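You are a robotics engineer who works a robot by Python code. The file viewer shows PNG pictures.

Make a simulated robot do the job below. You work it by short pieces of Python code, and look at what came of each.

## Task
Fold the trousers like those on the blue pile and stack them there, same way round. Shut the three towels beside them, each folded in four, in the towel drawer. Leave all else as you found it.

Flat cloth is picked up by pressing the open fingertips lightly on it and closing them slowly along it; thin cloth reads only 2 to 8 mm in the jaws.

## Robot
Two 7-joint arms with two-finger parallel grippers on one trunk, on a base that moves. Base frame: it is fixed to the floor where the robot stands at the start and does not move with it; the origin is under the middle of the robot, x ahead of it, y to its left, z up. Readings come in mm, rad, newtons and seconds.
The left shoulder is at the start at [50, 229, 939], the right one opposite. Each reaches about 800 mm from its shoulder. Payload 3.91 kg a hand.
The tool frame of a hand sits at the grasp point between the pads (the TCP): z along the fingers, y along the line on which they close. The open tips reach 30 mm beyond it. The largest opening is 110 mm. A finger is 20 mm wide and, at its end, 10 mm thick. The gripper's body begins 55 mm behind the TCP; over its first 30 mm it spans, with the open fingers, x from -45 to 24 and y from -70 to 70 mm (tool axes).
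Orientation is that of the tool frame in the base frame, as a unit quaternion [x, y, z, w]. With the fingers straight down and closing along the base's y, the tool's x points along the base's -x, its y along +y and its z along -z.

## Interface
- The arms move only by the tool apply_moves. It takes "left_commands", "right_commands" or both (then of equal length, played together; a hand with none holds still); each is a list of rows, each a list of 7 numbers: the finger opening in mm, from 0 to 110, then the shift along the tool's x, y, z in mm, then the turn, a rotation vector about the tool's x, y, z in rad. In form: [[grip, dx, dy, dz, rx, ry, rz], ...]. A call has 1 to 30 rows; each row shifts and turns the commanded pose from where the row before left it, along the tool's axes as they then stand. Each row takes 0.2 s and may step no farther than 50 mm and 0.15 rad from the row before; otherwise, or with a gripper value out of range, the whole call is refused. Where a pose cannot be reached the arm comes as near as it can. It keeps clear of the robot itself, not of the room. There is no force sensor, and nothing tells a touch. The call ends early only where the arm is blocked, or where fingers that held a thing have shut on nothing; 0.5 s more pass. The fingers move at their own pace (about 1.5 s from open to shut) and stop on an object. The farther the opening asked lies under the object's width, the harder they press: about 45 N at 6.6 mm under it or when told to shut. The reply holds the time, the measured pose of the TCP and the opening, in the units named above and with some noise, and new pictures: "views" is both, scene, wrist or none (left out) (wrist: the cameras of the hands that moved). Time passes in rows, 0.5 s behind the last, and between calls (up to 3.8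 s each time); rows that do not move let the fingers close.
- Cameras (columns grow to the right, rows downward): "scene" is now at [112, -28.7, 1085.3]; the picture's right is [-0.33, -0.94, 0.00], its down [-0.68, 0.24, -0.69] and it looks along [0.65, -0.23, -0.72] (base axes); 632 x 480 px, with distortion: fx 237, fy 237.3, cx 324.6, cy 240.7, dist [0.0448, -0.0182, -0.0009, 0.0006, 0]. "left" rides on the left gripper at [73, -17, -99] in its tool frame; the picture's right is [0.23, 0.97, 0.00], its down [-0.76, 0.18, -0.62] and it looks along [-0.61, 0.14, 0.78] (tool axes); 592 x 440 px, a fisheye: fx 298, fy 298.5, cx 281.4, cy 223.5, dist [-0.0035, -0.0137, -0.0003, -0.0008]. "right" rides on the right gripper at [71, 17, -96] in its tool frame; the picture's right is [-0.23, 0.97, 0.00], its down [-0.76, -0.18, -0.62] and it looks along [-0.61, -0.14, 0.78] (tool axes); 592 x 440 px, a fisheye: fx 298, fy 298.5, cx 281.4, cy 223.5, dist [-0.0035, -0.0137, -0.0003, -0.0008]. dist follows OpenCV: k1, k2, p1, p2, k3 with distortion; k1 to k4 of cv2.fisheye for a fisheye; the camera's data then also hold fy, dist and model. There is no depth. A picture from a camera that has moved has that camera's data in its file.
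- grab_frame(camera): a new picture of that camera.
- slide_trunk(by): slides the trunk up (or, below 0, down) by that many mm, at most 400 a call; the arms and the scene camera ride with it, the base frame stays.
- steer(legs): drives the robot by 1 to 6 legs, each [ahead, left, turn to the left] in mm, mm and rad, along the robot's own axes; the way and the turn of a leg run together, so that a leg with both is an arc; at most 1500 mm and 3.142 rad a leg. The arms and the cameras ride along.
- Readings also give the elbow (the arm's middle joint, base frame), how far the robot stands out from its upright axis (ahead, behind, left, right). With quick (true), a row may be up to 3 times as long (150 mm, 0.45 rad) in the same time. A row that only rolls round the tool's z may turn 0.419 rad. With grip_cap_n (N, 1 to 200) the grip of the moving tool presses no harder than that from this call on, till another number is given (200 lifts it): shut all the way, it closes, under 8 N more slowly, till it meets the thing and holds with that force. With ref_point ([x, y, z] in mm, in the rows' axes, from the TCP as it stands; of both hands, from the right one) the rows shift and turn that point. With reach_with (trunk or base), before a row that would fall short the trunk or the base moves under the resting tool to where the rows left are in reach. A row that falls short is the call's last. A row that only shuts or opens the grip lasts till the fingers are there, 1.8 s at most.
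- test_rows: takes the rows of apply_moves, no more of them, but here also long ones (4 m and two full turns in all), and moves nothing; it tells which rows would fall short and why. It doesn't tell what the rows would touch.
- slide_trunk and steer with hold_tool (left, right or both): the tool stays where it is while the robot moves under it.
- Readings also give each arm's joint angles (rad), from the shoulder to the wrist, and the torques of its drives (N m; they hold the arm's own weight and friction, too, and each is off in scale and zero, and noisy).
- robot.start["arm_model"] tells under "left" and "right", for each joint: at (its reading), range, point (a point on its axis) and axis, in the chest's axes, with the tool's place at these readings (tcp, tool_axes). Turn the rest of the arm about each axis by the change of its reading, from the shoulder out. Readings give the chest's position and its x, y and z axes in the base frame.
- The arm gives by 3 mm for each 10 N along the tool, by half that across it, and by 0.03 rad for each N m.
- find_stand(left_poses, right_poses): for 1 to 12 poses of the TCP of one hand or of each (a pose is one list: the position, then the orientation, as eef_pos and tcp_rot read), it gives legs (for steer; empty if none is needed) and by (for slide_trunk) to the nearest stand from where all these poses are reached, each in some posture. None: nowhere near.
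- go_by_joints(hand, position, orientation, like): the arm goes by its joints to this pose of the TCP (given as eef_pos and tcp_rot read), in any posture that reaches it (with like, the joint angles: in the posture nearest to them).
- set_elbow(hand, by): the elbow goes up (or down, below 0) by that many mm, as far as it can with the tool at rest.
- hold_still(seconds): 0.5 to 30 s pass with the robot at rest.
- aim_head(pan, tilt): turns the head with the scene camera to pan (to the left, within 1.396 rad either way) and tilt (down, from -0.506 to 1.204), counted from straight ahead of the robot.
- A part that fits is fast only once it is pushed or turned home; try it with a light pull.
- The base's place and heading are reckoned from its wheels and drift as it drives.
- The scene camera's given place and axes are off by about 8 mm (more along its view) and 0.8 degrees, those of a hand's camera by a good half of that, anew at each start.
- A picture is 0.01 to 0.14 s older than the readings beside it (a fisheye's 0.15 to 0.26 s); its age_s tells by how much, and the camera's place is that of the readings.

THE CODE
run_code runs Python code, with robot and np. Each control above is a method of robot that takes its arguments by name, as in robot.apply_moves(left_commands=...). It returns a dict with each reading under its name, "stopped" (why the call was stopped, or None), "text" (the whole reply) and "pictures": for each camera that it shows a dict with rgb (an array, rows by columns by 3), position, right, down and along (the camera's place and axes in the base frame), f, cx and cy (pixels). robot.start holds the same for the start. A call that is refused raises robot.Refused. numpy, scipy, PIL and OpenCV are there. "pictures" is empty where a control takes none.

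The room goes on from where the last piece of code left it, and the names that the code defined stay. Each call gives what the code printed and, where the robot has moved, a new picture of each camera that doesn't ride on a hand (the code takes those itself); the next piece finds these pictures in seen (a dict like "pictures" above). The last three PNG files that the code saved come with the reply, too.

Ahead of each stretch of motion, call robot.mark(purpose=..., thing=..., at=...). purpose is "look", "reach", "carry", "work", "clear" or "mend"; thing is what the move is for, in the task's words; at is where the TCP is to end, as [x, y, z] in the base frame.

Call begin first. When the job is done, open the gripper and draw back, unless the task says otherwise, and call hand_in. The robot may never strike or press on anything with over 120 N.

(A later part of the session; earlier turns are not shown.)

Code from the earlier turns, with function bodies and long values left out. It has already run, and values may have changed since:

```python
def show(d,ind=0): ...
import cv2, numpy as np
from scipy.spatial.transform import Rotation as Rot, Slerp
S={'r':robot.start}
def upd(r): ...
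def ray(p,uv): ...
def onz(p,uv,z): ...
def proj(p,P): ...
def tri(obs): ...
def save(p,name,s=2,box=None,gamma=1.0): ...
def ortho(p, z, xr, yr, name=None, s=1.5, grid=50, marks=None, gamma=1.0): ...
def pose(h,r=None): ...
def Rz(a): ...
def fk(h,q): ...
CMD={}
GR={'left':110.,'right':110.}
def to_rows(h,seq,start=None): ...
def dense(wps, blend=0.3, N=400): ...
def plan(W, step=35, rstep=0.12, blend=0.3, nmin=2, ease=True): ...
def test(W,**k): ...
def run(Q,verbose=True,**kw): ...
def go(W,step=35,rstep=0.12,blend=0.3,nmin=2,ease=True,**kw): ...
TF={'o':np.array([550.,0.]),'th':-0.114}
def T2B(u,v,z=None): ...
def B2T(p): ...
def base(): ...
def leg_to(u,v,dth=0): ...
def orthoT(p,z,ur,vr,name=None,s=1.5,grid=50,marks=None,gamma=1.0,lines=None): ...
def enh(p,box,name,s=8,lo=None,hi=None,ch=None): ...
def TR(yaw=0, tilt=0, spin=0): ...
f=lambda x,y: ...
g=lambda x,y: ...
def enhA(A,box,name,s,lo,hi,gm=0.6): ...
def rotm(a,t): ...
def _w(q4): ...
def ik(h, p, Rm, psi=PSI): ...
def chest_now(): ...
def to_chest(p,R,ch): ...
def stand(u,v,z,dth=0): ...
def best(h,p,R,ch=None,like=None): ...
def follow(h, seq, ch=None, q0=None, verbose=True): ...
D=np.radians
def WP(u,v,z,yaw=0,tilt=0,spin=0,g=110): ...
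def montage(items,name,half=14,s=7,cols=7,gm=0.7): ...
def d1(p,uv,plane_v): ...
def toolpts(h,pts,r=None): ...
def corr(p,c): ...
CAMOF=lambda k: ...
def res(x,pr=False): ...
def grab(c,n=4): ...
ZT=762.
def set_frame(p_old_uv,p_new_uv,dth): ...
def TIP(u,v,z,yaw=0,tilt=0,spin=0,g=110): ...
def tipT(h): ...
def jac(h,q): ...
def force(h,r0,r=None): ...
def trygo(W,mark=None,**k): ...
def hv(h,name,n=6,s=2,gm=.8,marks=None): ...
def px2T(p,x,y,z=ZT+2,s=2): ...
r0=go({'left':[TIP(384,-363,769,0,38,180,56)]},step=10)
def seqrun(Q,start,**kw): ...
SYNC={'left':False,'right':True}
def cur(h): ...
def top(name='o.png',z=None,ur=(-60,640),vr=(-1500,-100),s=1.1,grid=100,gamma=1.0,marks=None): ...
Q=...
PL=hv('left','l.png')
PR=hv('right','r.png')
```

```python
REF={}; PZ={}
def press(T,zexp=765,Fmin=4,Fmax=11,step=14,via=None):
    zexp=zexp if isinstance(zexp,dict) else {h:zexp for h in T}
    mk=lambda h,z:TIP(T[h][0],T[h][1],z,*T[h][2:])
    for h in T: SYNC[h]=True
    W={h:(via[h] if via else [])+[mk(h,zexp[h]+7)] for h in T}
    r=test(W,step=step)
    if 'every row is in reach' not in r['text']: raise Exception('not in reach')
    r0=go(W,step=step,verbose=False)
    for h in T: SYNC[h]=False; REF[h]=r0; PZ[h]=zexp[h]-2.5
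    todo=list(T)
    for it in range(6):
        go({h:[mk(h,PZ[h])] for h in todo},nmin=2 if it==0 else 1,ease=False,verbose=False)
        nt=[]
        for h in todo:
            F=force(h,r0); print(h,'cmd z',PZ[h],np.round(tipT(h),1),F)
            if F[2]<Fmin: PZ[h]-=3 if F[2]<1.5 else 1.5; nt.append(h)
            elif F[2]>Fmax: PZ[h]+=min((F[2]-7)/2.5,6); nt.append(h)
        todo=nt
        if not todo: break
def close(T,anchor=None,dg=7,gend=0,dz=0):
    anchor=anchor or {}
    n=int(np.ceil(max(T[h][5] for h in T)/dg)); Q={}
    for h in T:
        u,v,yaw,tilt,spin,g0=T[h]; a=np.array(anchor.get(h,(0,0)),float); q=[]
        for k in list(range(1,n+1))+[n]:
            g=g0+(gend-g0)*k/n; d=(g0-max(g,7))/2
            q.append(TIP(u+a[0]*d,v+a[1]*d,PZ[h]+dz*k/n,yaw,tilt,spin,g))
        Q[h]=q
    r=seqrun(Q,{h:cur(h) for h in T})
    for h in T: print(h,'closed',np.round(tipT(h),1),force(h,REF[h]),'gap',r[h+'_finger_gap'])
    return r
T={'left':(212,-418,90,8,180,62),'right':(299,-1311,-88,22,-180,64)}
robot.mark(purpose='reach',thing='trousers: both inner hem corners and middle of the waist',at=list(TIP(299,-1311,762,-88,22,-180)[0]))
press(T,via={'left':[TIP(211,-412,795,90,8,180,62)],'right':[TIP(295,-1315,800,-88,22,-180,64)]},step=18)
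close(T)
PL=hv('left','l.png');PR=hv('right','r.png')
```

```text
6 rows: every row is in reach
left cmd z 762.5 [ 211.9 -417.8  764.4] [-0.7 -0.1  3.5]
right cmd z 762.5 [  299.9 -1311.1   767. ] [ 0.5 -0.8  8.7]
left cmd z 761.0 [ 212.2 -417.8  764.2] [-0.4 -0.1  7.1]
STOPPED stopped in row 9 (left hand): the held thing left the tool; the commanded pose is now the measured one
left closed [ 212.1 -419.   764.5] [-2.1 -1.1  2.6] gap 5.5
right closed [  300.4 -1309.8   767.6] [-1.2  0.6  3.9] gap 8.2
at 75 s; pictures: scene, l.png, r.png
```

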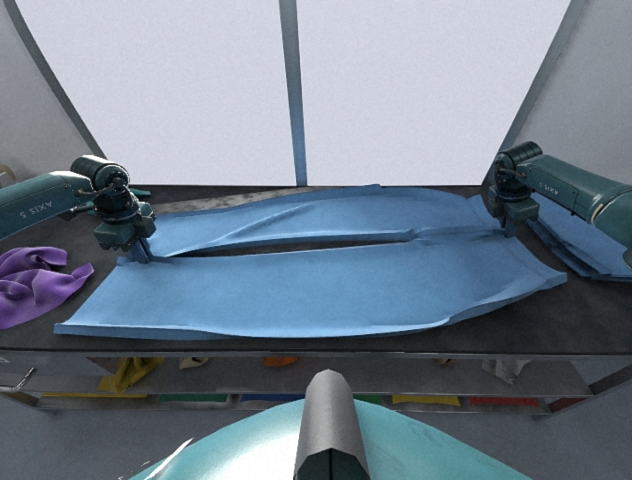

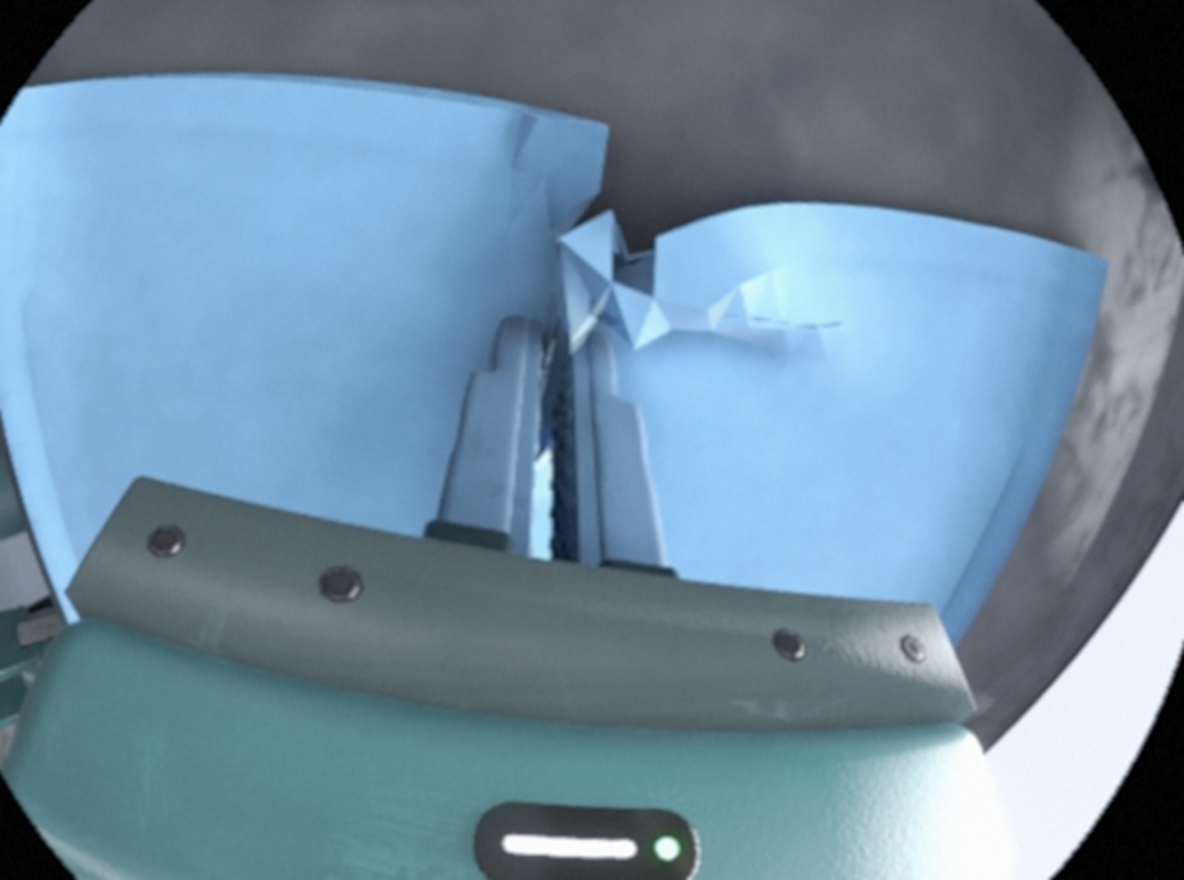

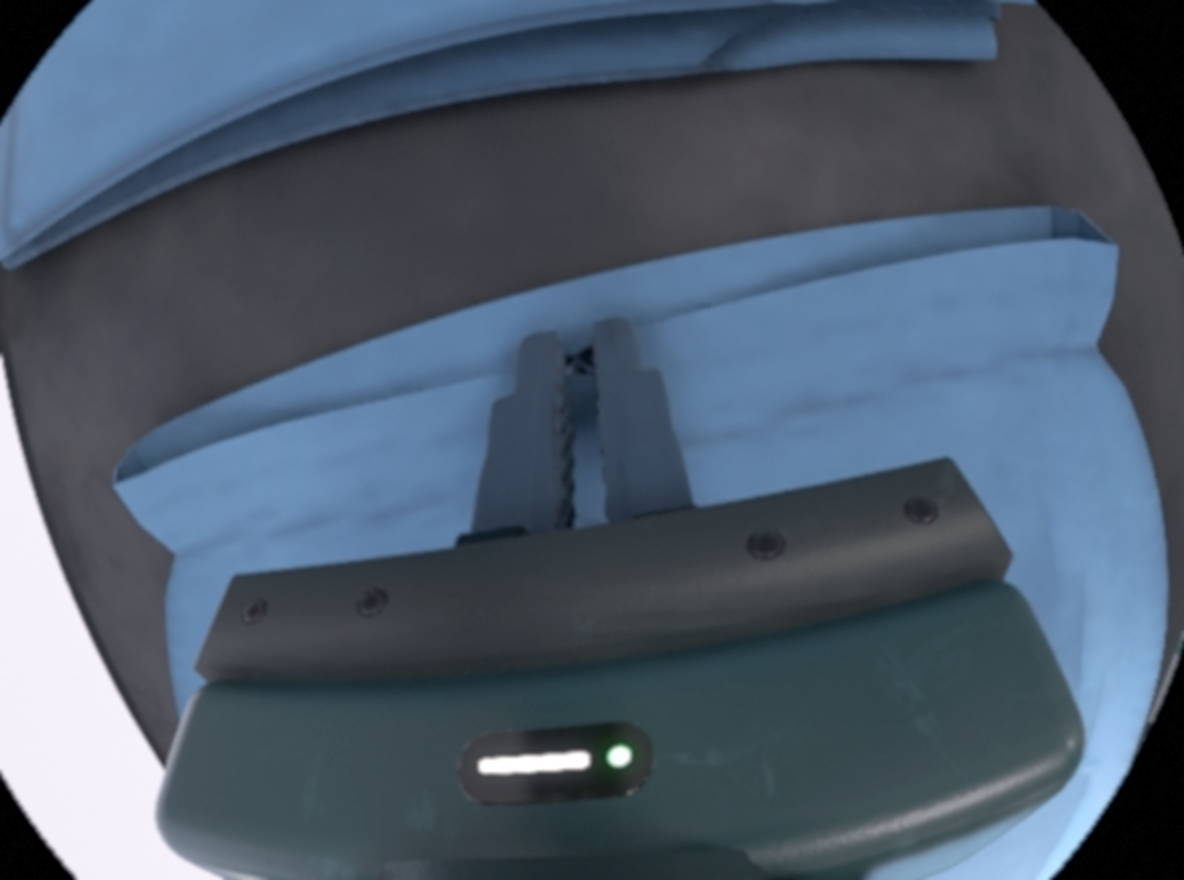

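```python
for h in ['left','right']: CMD[h]=pose(h)
GR['left']=0;GR['right']=0
robot.mark(purpose='mend',thing='trousers: middle of the waist, back panel',at=list(TIP(299,-1332,764,-88,22,-180)[0]))
Q={'right':[TIP(300,-1310,765,-88,22,-180,g) for g in (16,26,36,46,56,64)]+[TIP(300,-1310,772,-88,22,-180,64),TIP(300,-1318,780,-88,22,-180,60),TIP(299,-1331,776,-88,22,-180,54)]}
r=seqrun(Q,CMD)
PR=hv('right','r.png')
orthoT(PR,ZT+3,(200,400),(-1400,-1270),'o.png',s=5,grid=20)
print(tipT('right'),r['left_finger_gap'])
```

```text
[  298.68061797 -1331.97898438   774.42887767] 5.5
at 78 s; pictures: scene, r.png, o.png
```

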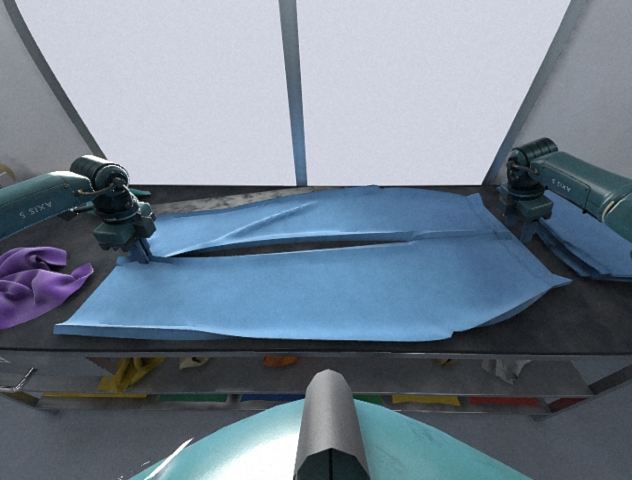

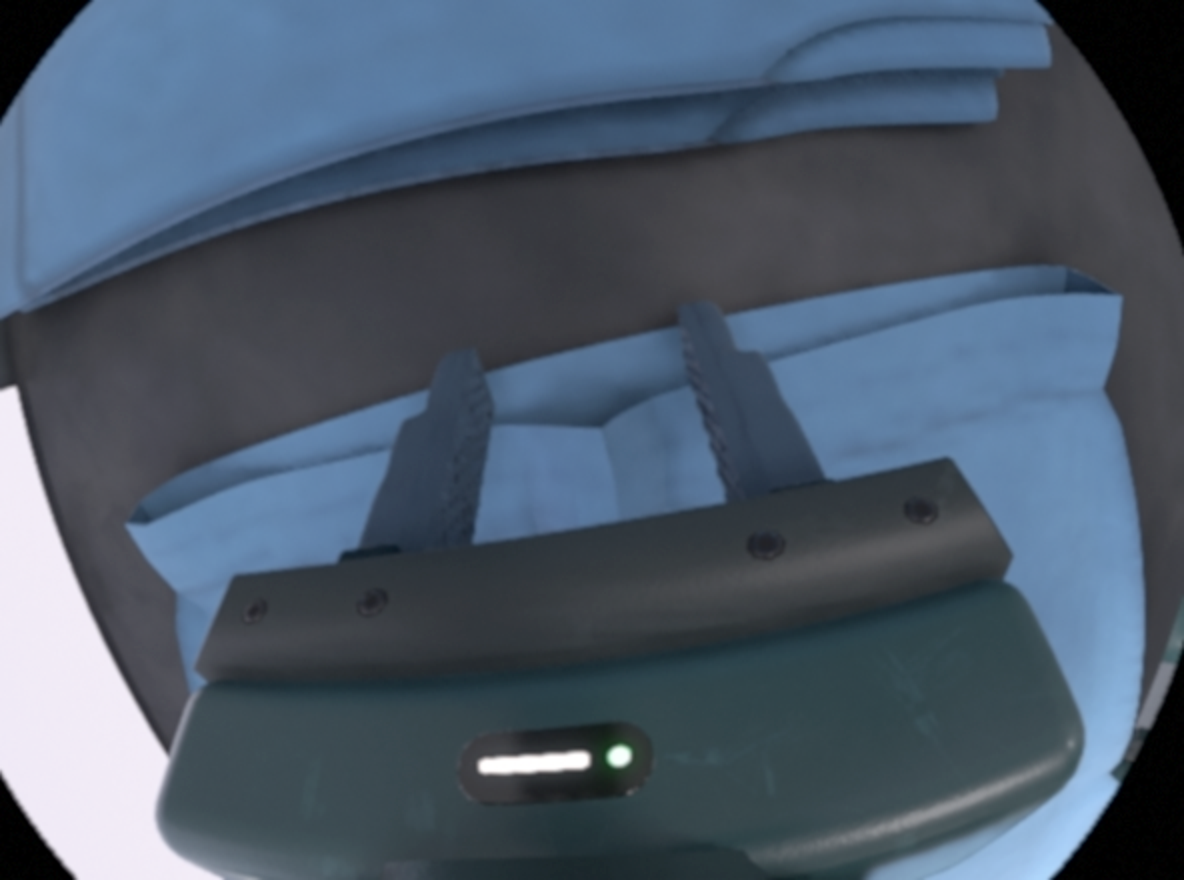

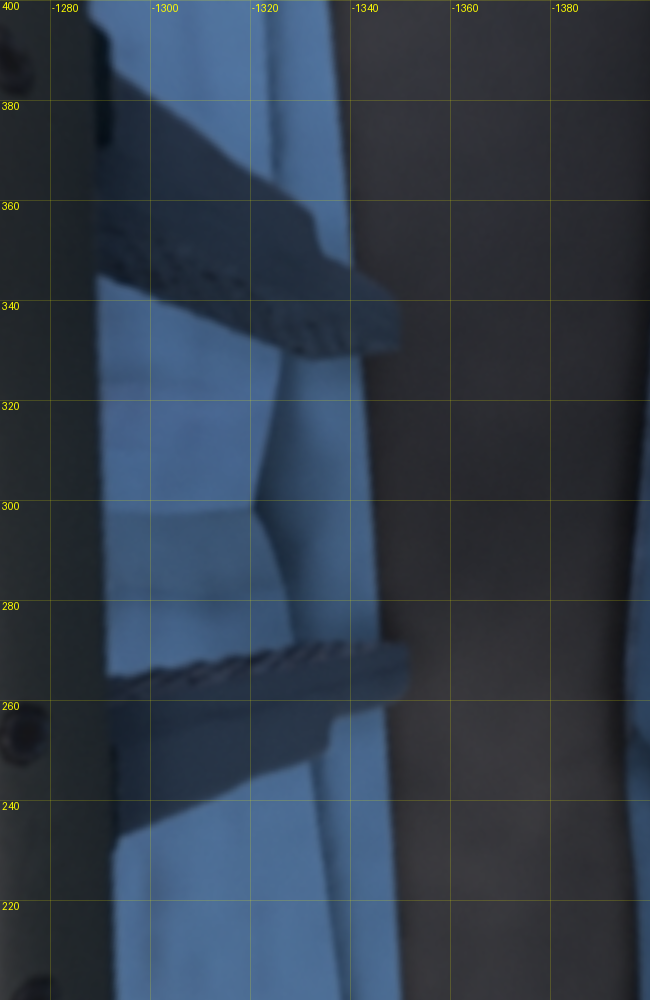

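```python
def close(T,anchor=None,dg=7,gend=0,dz=0,**kw):
    anchor=anchor or {}
    n=int(np.ceil(max(T[h][5] for h in T)/dg)); Q={}
    for h in T:
        u,v,yaw,tilt,spin,g0=T[h]; a=np.array(anchor.get(h,(0,0)),float); q=[]
        for k in list(range(1,n+1))+[n]:
            g=g0+(gend-g0)*k/n; d=(g0-max(g,7))/2
            q.append(TIP(u+a[0]*d,v+a[1]*d,PZ[h]+dz*k/n,yaw,tilt,spin,g))
        Q[h]=q
    r=seqrun(Q,{h:cur(h) for h in T},**kw)
    if r['stopped']:
        for h in T: CMD[h]=pose(h)
    for h in T: print(h,'closed',np.round(tipT(h),1),force(h,REF[h]),'gap',r[h+'_finger_gap'])
    return r
T={'right':(299,-1333,-88,22,-180,54)}
REF['right']=S['r']; PZ['right']=763.5; SYNC['right']=True
go({'right':[TIP(299,-1333,763,-88,22,-180,54)]},step=6,verbose=False); SYNC['right']=False; PZ['right']=763
print(tipT('right'),force('right',REF['right']))
close(T,grip_cap_n=25)
PR=hv('right','r.png')
```

```text
[  299.68863303 -1331.89625669   765.74520674] [-1.2  0.6  6.2]
right closed [  299.9 -1331.5   767.6] [0.6 1.  8.9] gap 2.7
at 83 s; pictures: scene, r.png
```

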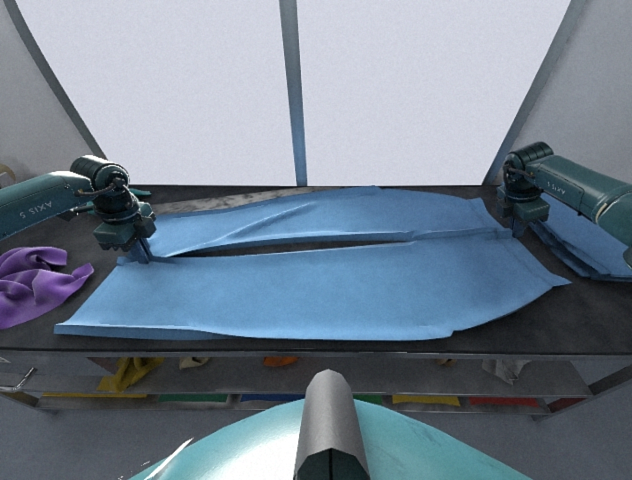

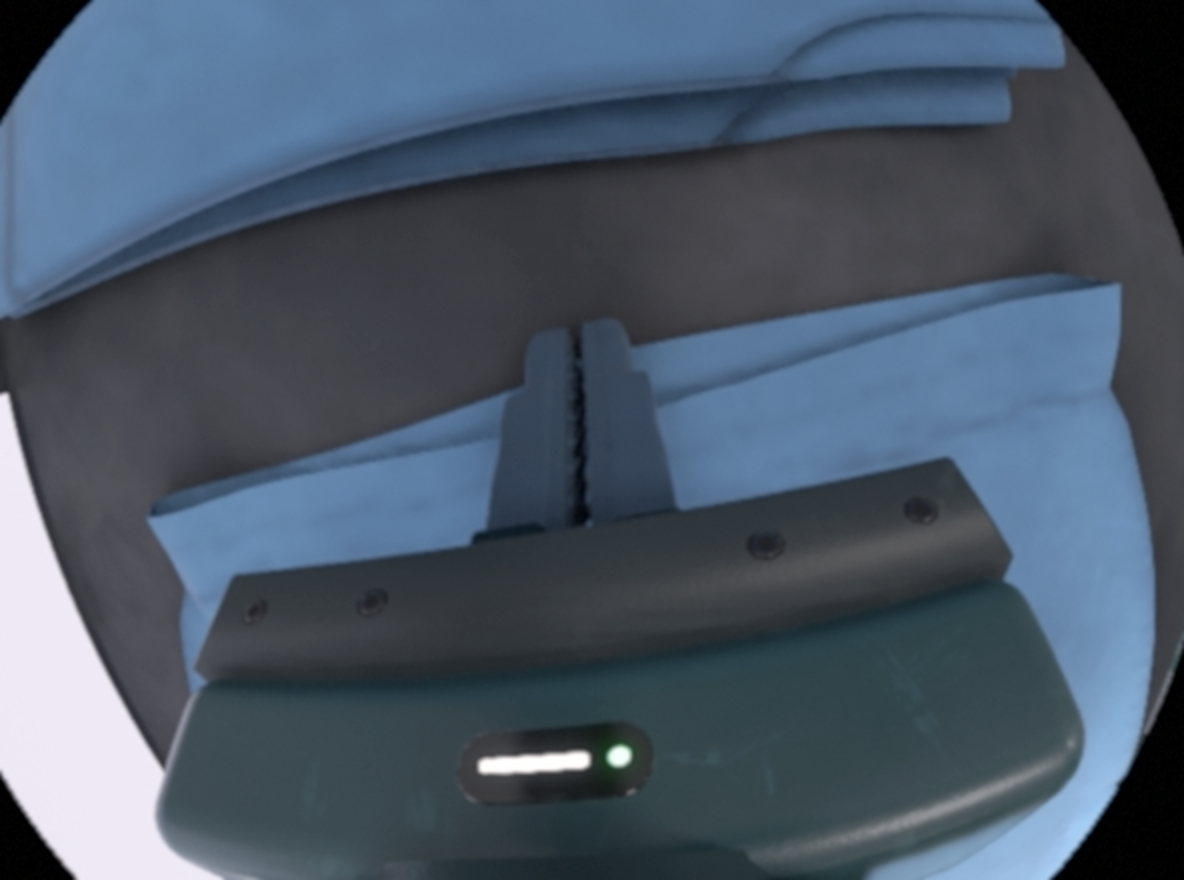

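```python
robot.mark(purpose='work',thing='trousers: lift along the centre line, leg on leg',at=list(TIP(285,-1325,1080,-88,22,-180)[0]))
r=go({'left':[TIP(218,-421,835,90,8,180,0)],'right':[TIP(294,-1328,835,-88,22,-180,0)]},step=14)
for h in ['left','right']: print(force(h,REF[h]))
PL=hv('left','l.png');PR=hv('right','r.png'); save(grab('scene'),'s.png')
```

```text
left pos [ 730.5 -443.5  865.4] err [ 0.5 -0.5 -0.7] rot err 0.005 gap 3.1 q [1.487, 0.991, -1.417, 1.323, -1.765, 1.681, 1.883]
right pos [  684.  -1354.6   866. ] err [ 1.3  1.1 -0.6] rot err 0.005 gap 2.7 q [1.496, 0.703, -1.405, 0.787, -2.082, 1.63, 1.593]
[-0.2 -2.1 -1.3]
[ 0.4  1.4 -1.5]
at 85 s; pictures: scene, l.png, r.png, s.png
```

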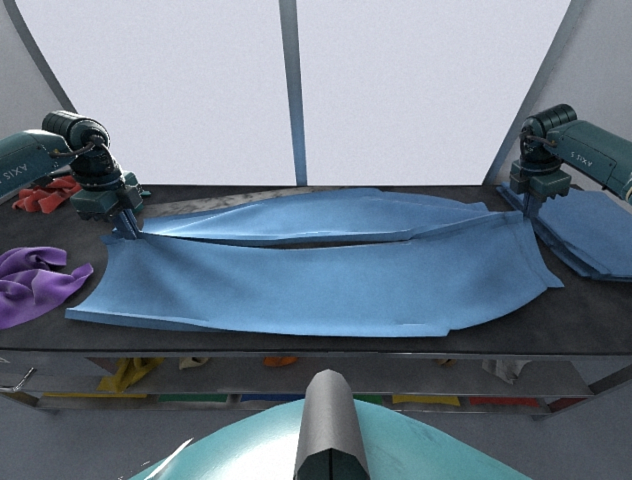

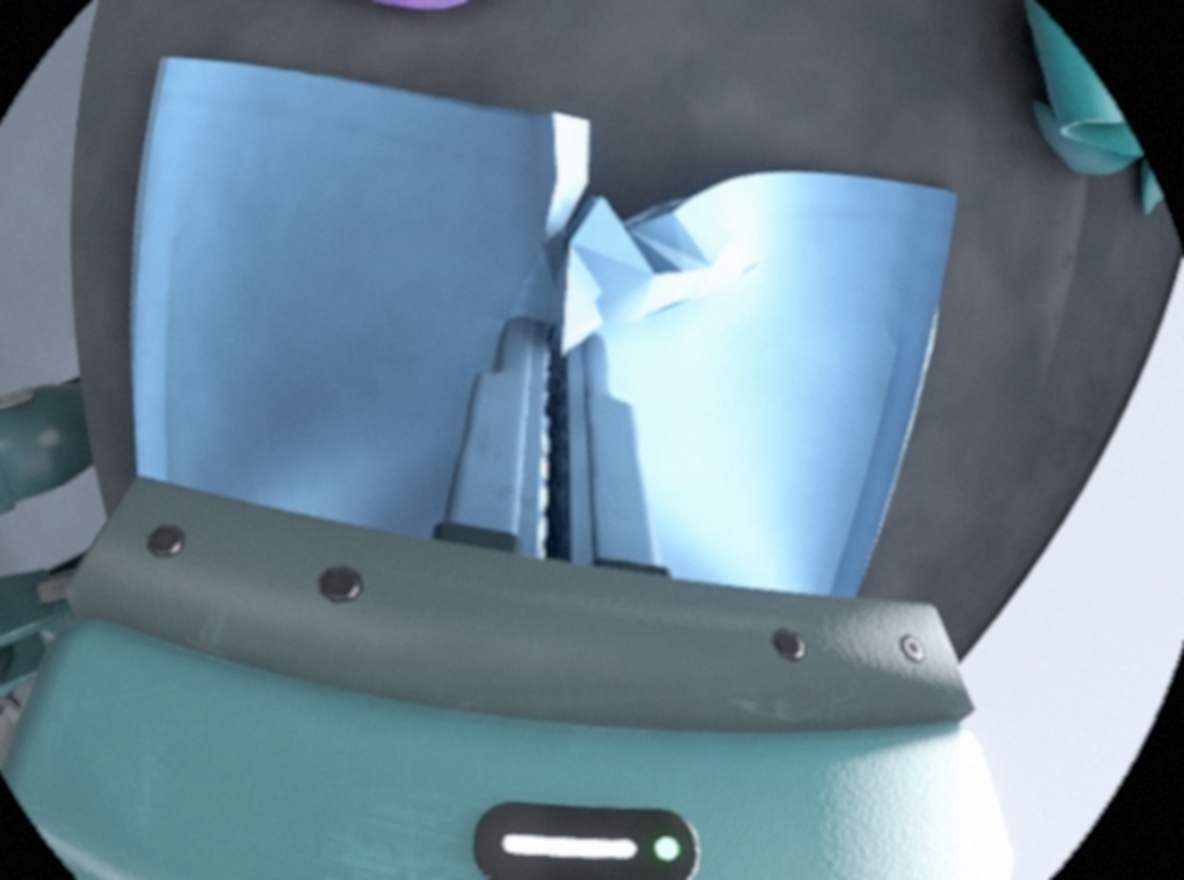

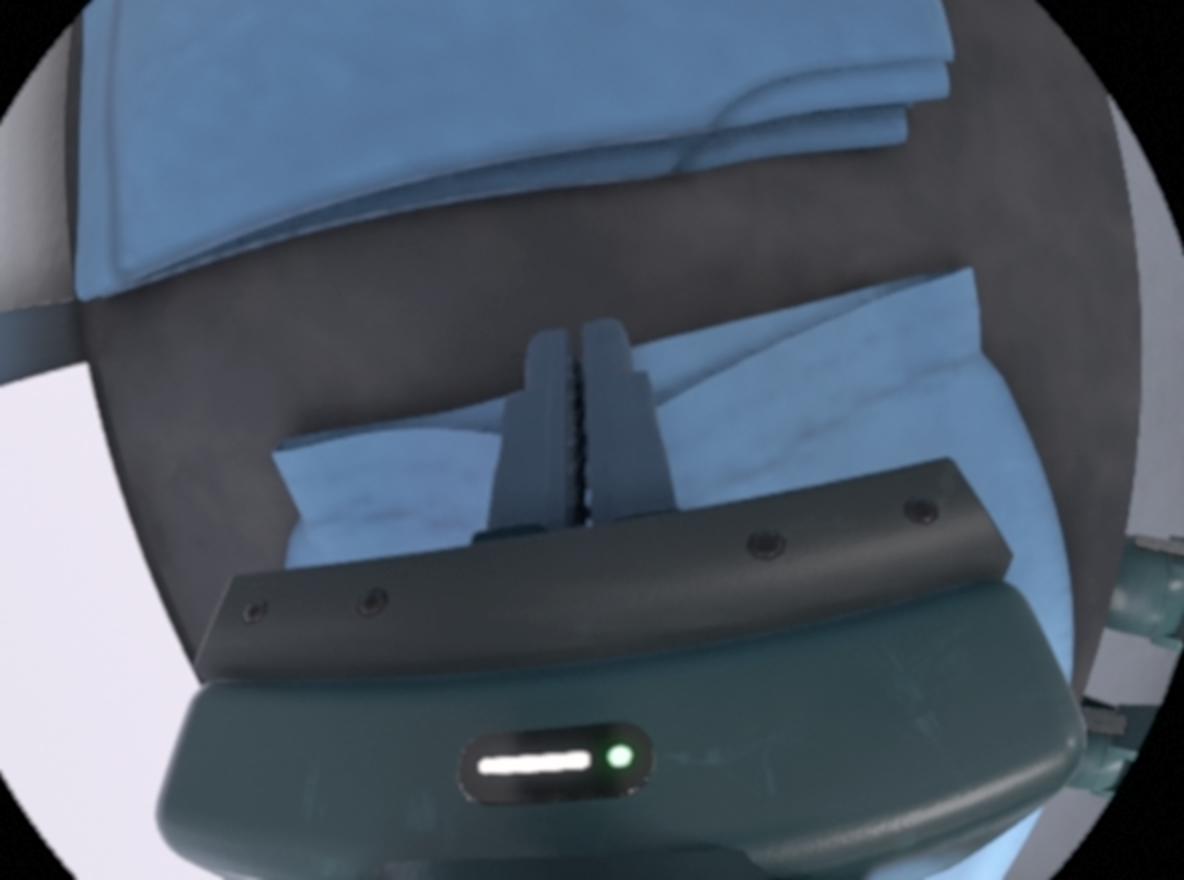

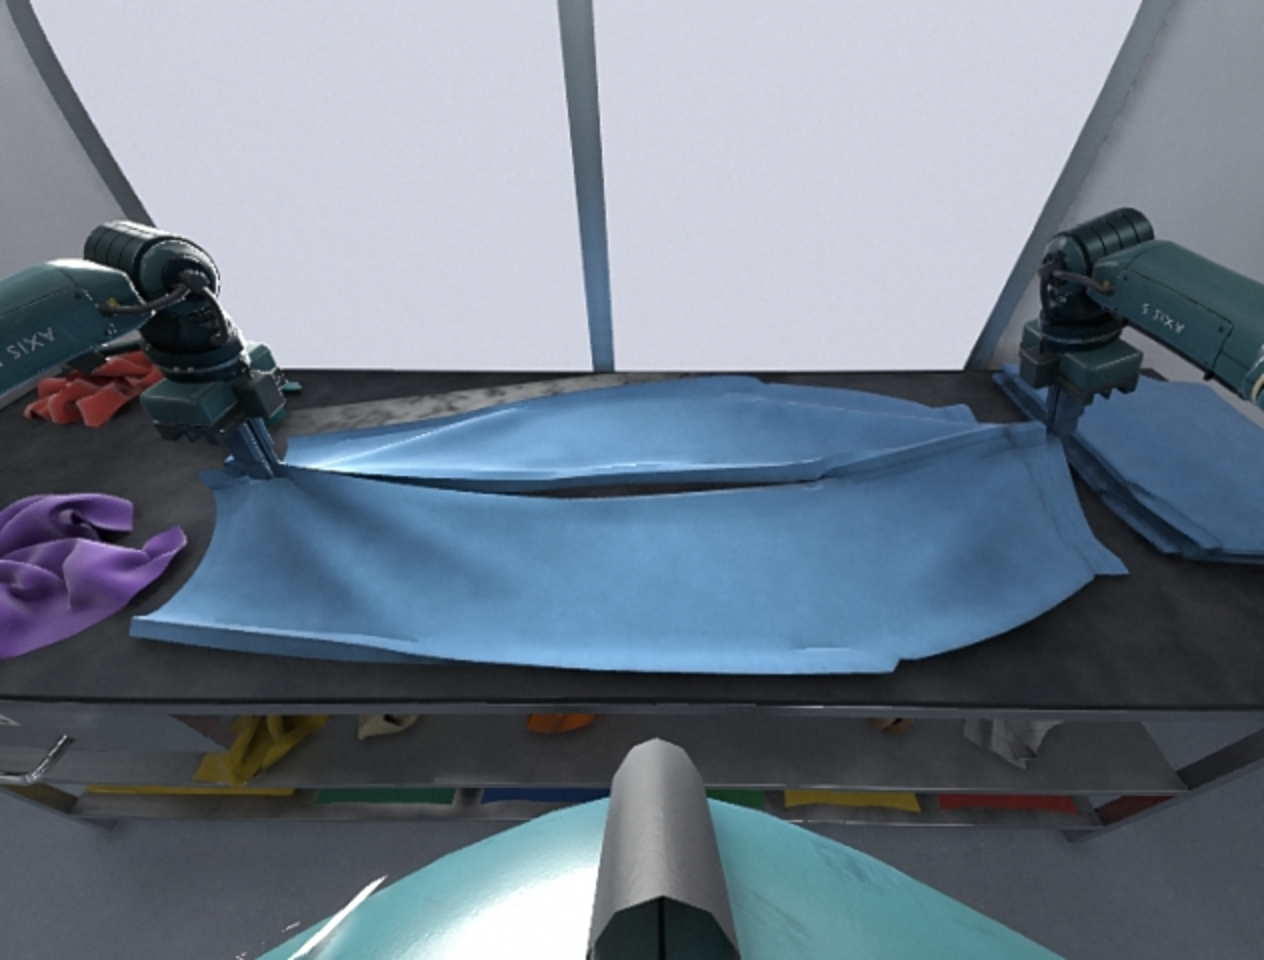

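```python
r=upd(robot.slide_trunk(by=170))
for h in ['left','right']: CMD[h]=pose(h); print(tipT(h),force(h,REF[h]),r[h+'_finger_gap'])
save(grab('scene'),'s.png')
```

```text
[ 219.03904842 -421.23154756 1002.62830403] [ 0.2 -2.2 -2.4] 3.1
[  295.06044389 -1326.67579788  1003.24618566] [ 0.1  1.6 -3.8] 2.7
at 88 s; pictures: scene, s.png
```

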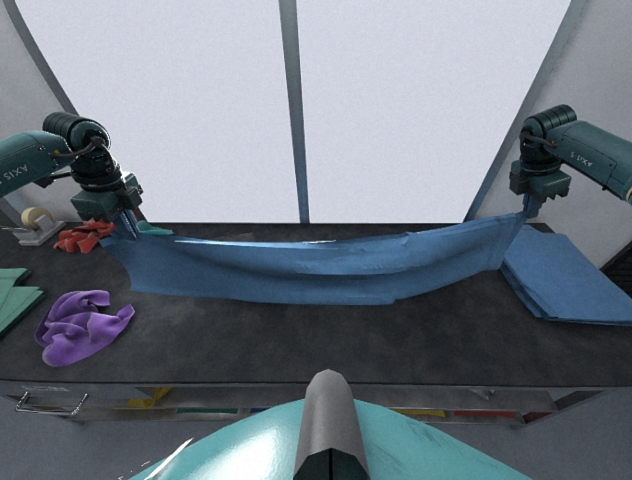

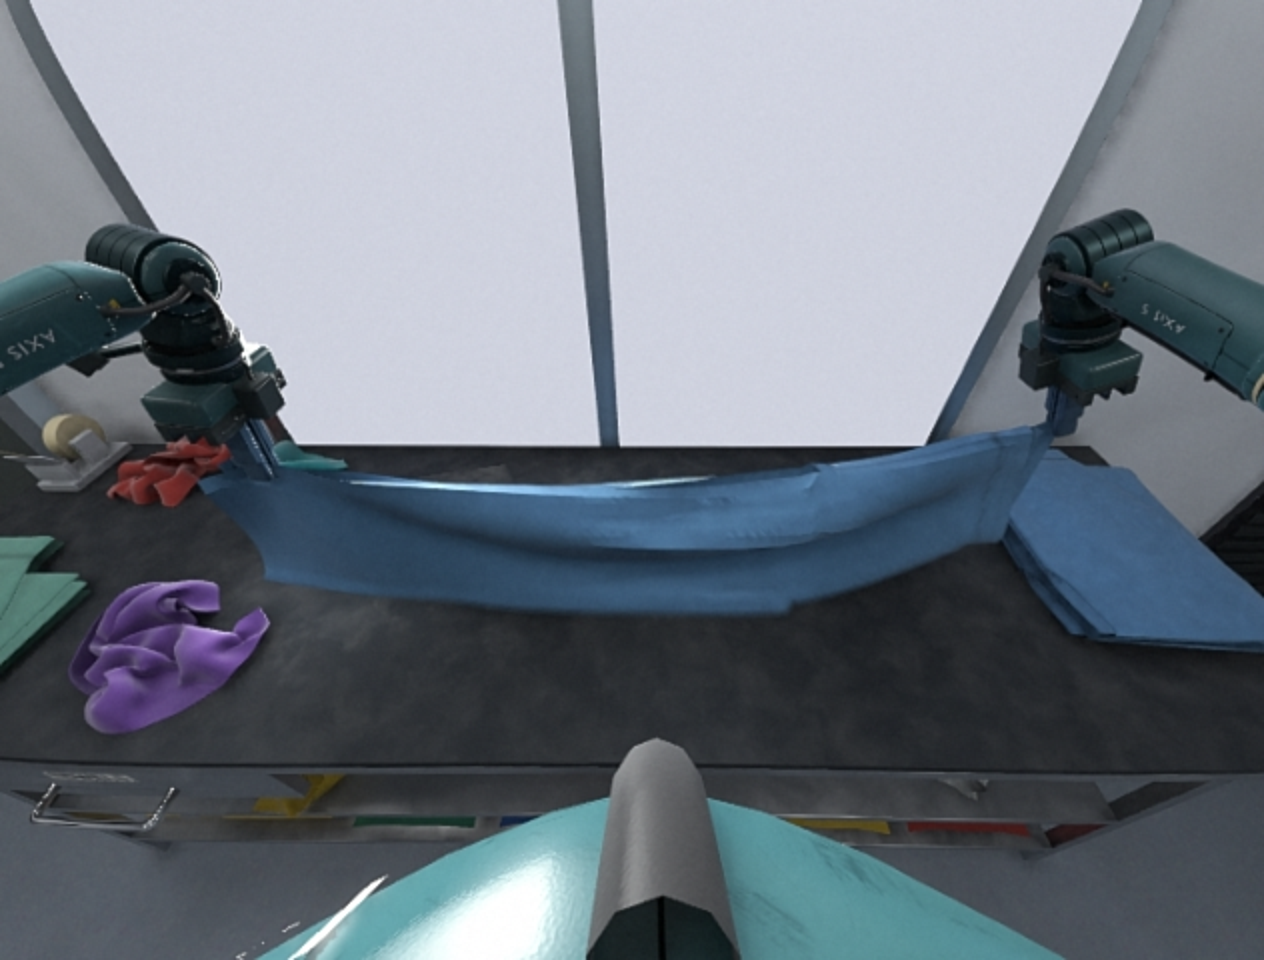

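```python
r=trygo({'left':[TIP(255,-432,1110,90,8,180,0)],'right':[TIP(280,-1318,1110,-88,22,-180,0)]},step=22)
PL=hv('left','l.png');PR=hv('right','r.png'); P=grab('scene'); save(P,'s.png')
```

```text
7 rows: every row is in reach
left pos [ 765.  -459.6 1141.6] err [-0.2 -0.7  0.5] rot err 0.004 gap 3.1 q [1.693, 0.803, -1.388, 1.051, -1.778, 1.88, 1.772]
right pos [  670.4 -1344.2  1142.4] err [ 0.3 -0.3  0.8] rot err 0.006 gap 2.7 q [1.682, 0.728, -1.395, 0.86, -2.073, 1.836, 1.562]
at 93 s; pictures: scene, l.png, r.png, s.png
```

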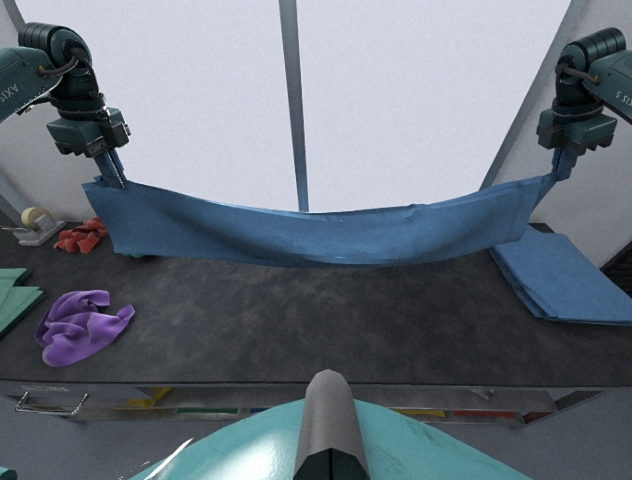

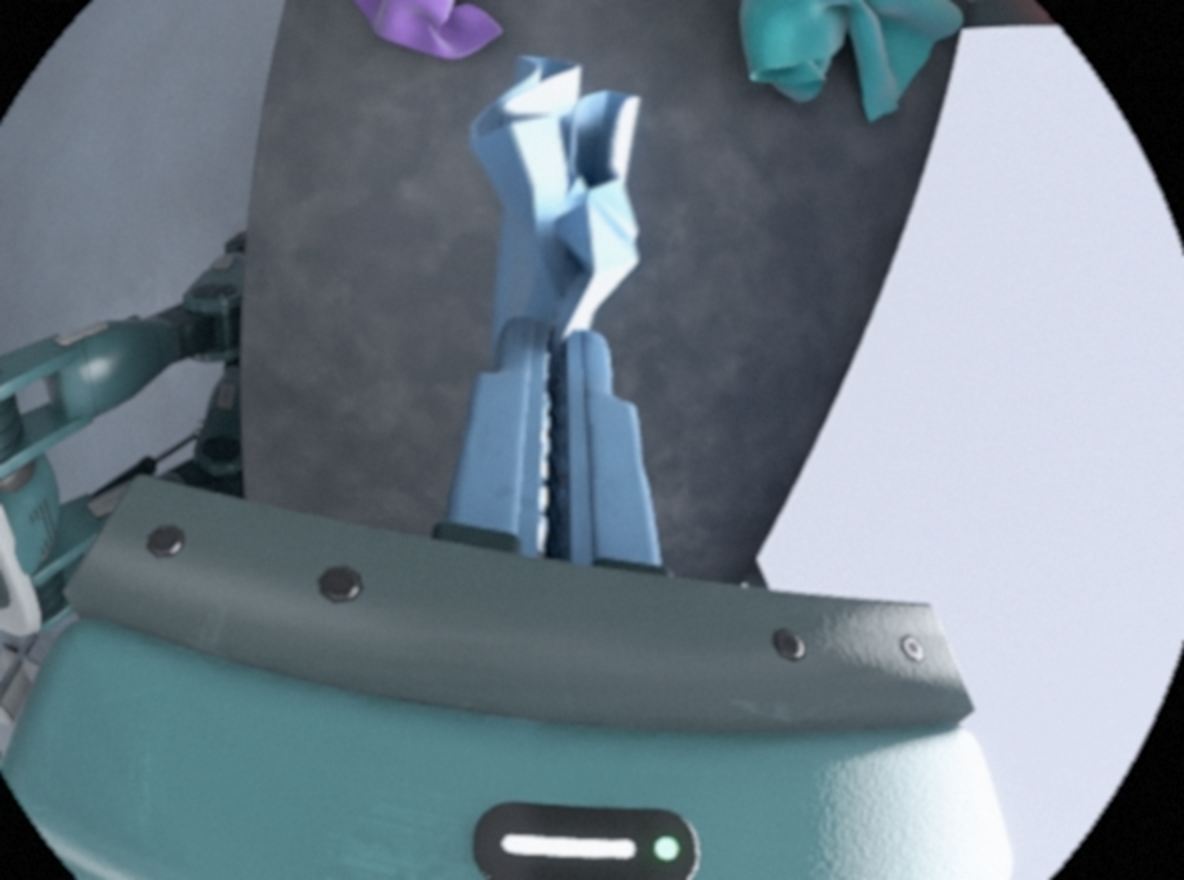

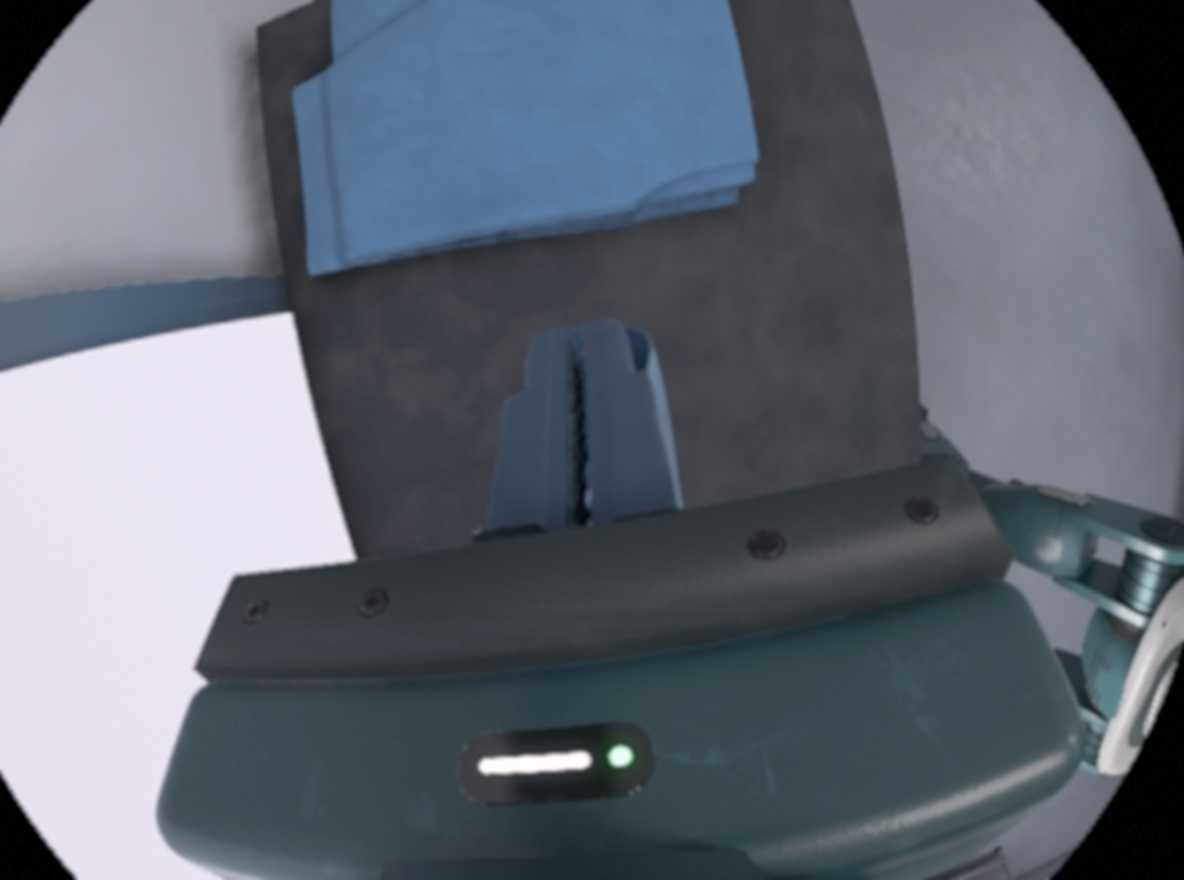

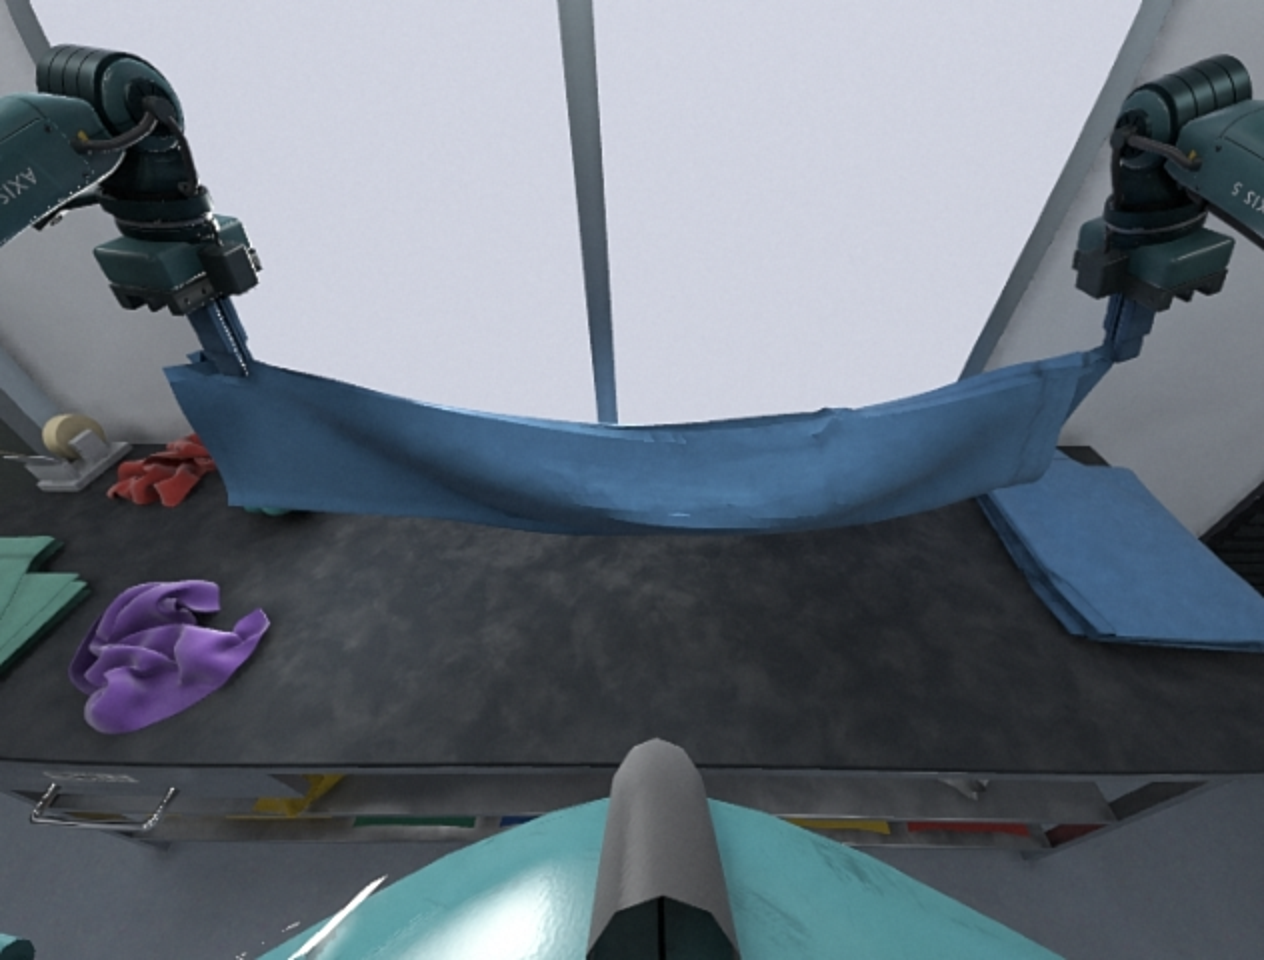

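```python
def Rv(a): return Rz(TF['th'])*Rot.from_rotvec([0,-D(a),0])*Rz(-TF['th'])   # lean the fingers forward (+u) by a degrees
def Ru(a): return Rz(TF['th'])*Rot.from_rotvec([D(a),0,0])*Rz(-TF['th'])    # lean the fingers to the left (+v) by a degrees
def TX(u,v,z,R,g=0): return (T2B(u,v,z)-R.apply([0,0,30.]),R,g)
def tipC(h):
    p,R=pose(h); return np.round(B2T(p+R.apply([0,0,30.])),1)
RL0=TR(D(94),D(8),D(180)); RR0=TR(D(-86),D(22),D(-180))
print(tipC('left'),tipC('right'))
ra=S['r']
r=trygo({'left':[TX(365,-414,1105,Rv(24)*RL0)],'right':[TX(290,-1331,1105,Rv(14)*RR0)]},('work','trousers: lay down leg on leg'),step=20)
print([np.round(pose(h)[0]-CMD[h][0],1) for h in CMD])
P=grab('scene'); save(P,'s.png'); PL=hv('left','l.png')
```

```text
[ 254.9 -422.7 1111.9] [  280.5 -1327.6  1114.6]
6 rows: every row is in reach
left pos [ 863.8 -464.4 1132.3] err [ 0.2 -0.4  0. ] rot err 0.007 gap 3.1 q [1.634, 0.721, -1.34, 0.878, -1.911, 1.433, 1.805]
right pos [  672.2 -1348.2  1132.9] err [ 0.  -0.2  1.1] rot err 0.009 gap 2.7 q [1.611, 0.909, -1.339, 1.169, -2.089, 1.658, 1.733]
[array([ 0.2, -0.4,  0. ]), array([ 0. , -0.2,  1.1])]
at 96 s; pictures: scene, s.png, l.png
```

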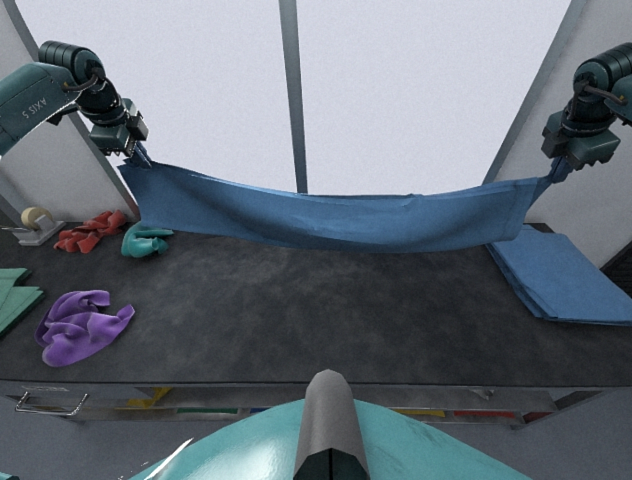

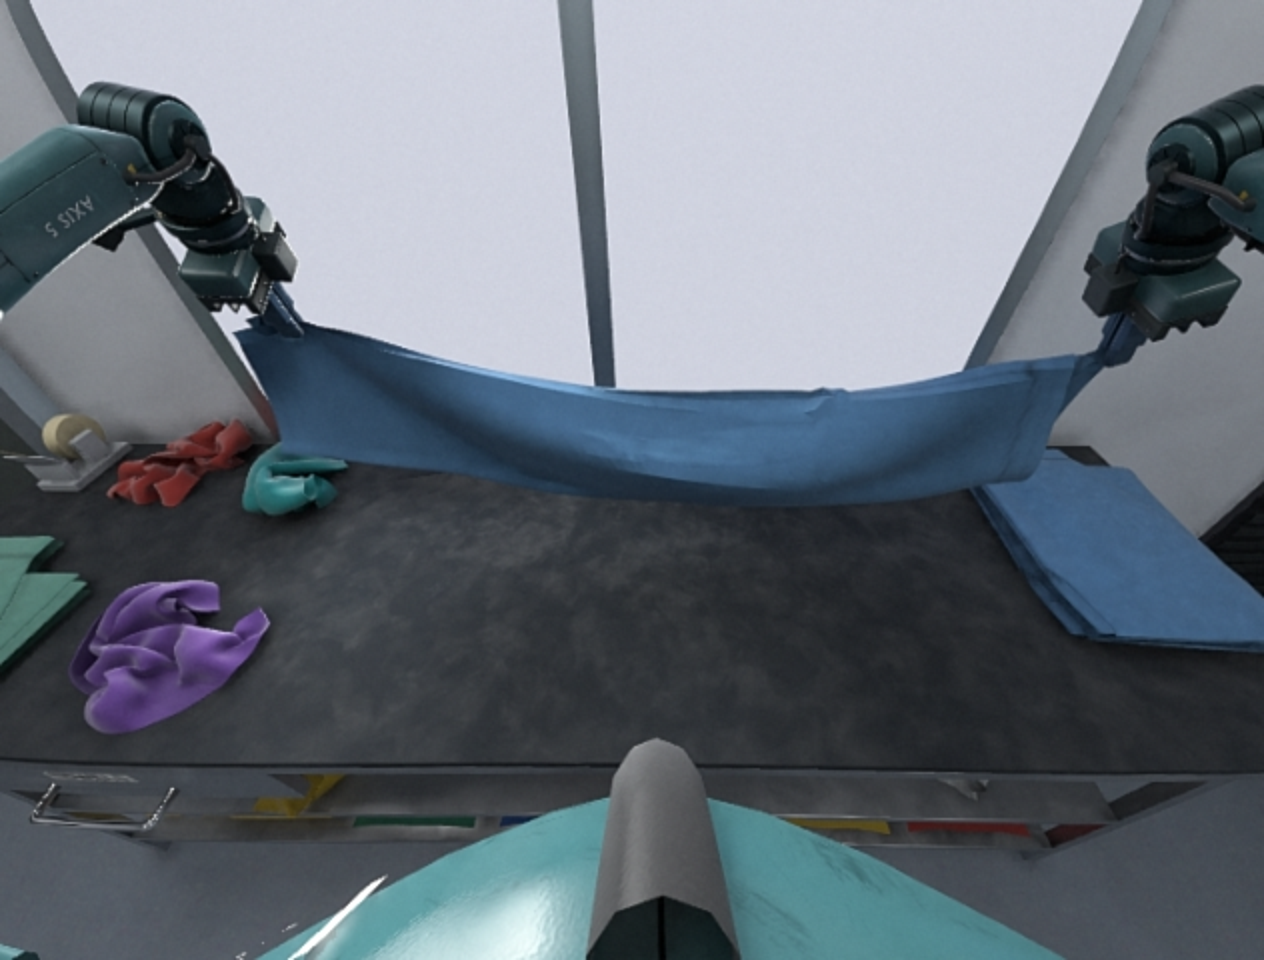

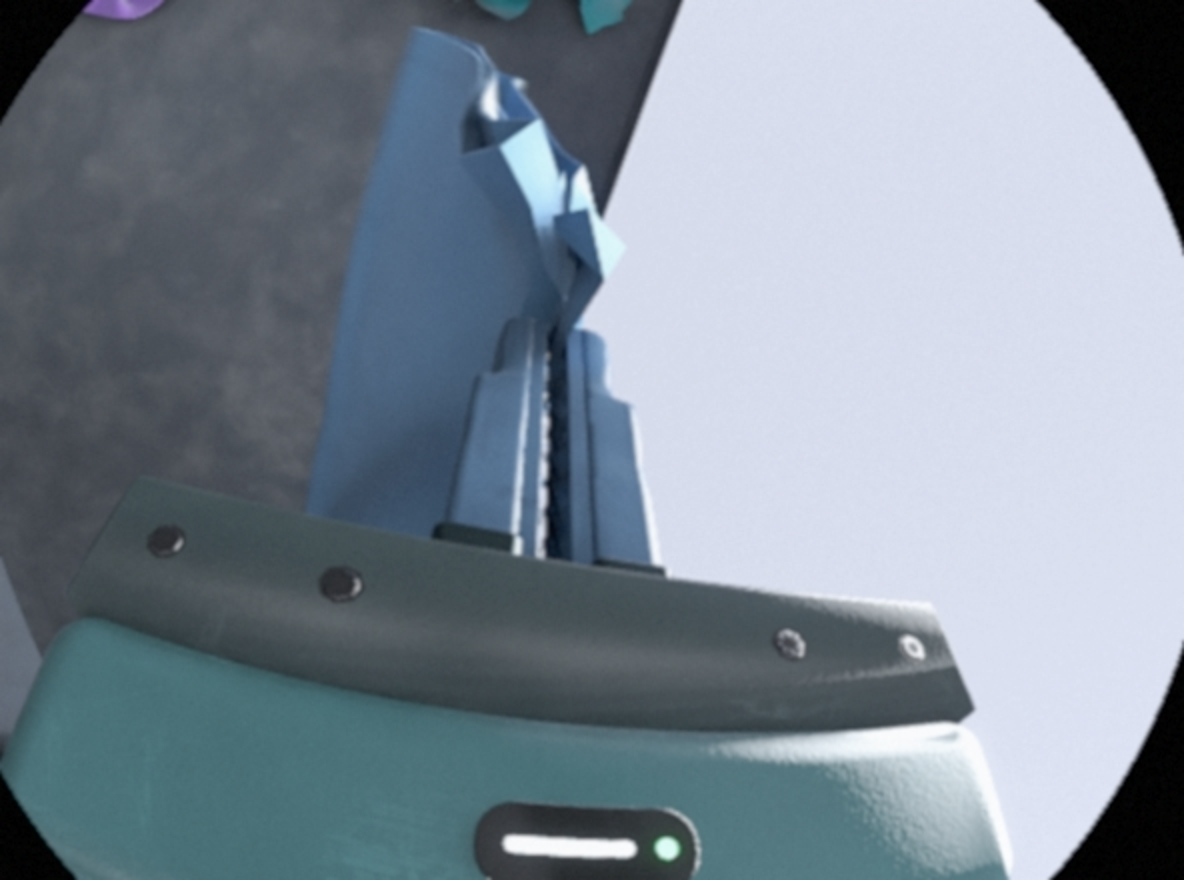

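```python
W={'left':[TX(350,-404,1050,Rv(26)*RL0),TX(225,-404,905,Rv(38)*RL0)],'right':[TX(280,-1336,1050,Rv(18)*RR0),TX(148,-1336,905,Rv(34)*RR0)]}
r=trygo(W,step=22)
P=grab('scene'); save(P,'s.png'); PL=hv('left','l.png'); PR=hv('right','r.png')
```

```text
13 rows: every row is in reach
left pos [ 719.3 -434.9  930.9] err [-0.7 -0.4  2.3] rot err 0.010 gap 3.1 q [1.112, 1.309, -1.464, 1.777, -2.34, 0.827, 2.475]
right pos [  521.3 -1332.3   929.7] err [-0.9  0.3  2.1] rot err 0.007 gap 2.7 q [1.025, 1.491, -1.484, 1.981, -2.592, 0.995, 2.543]
at 102 s; pictures: scene, s.png, l.png, r.png
```

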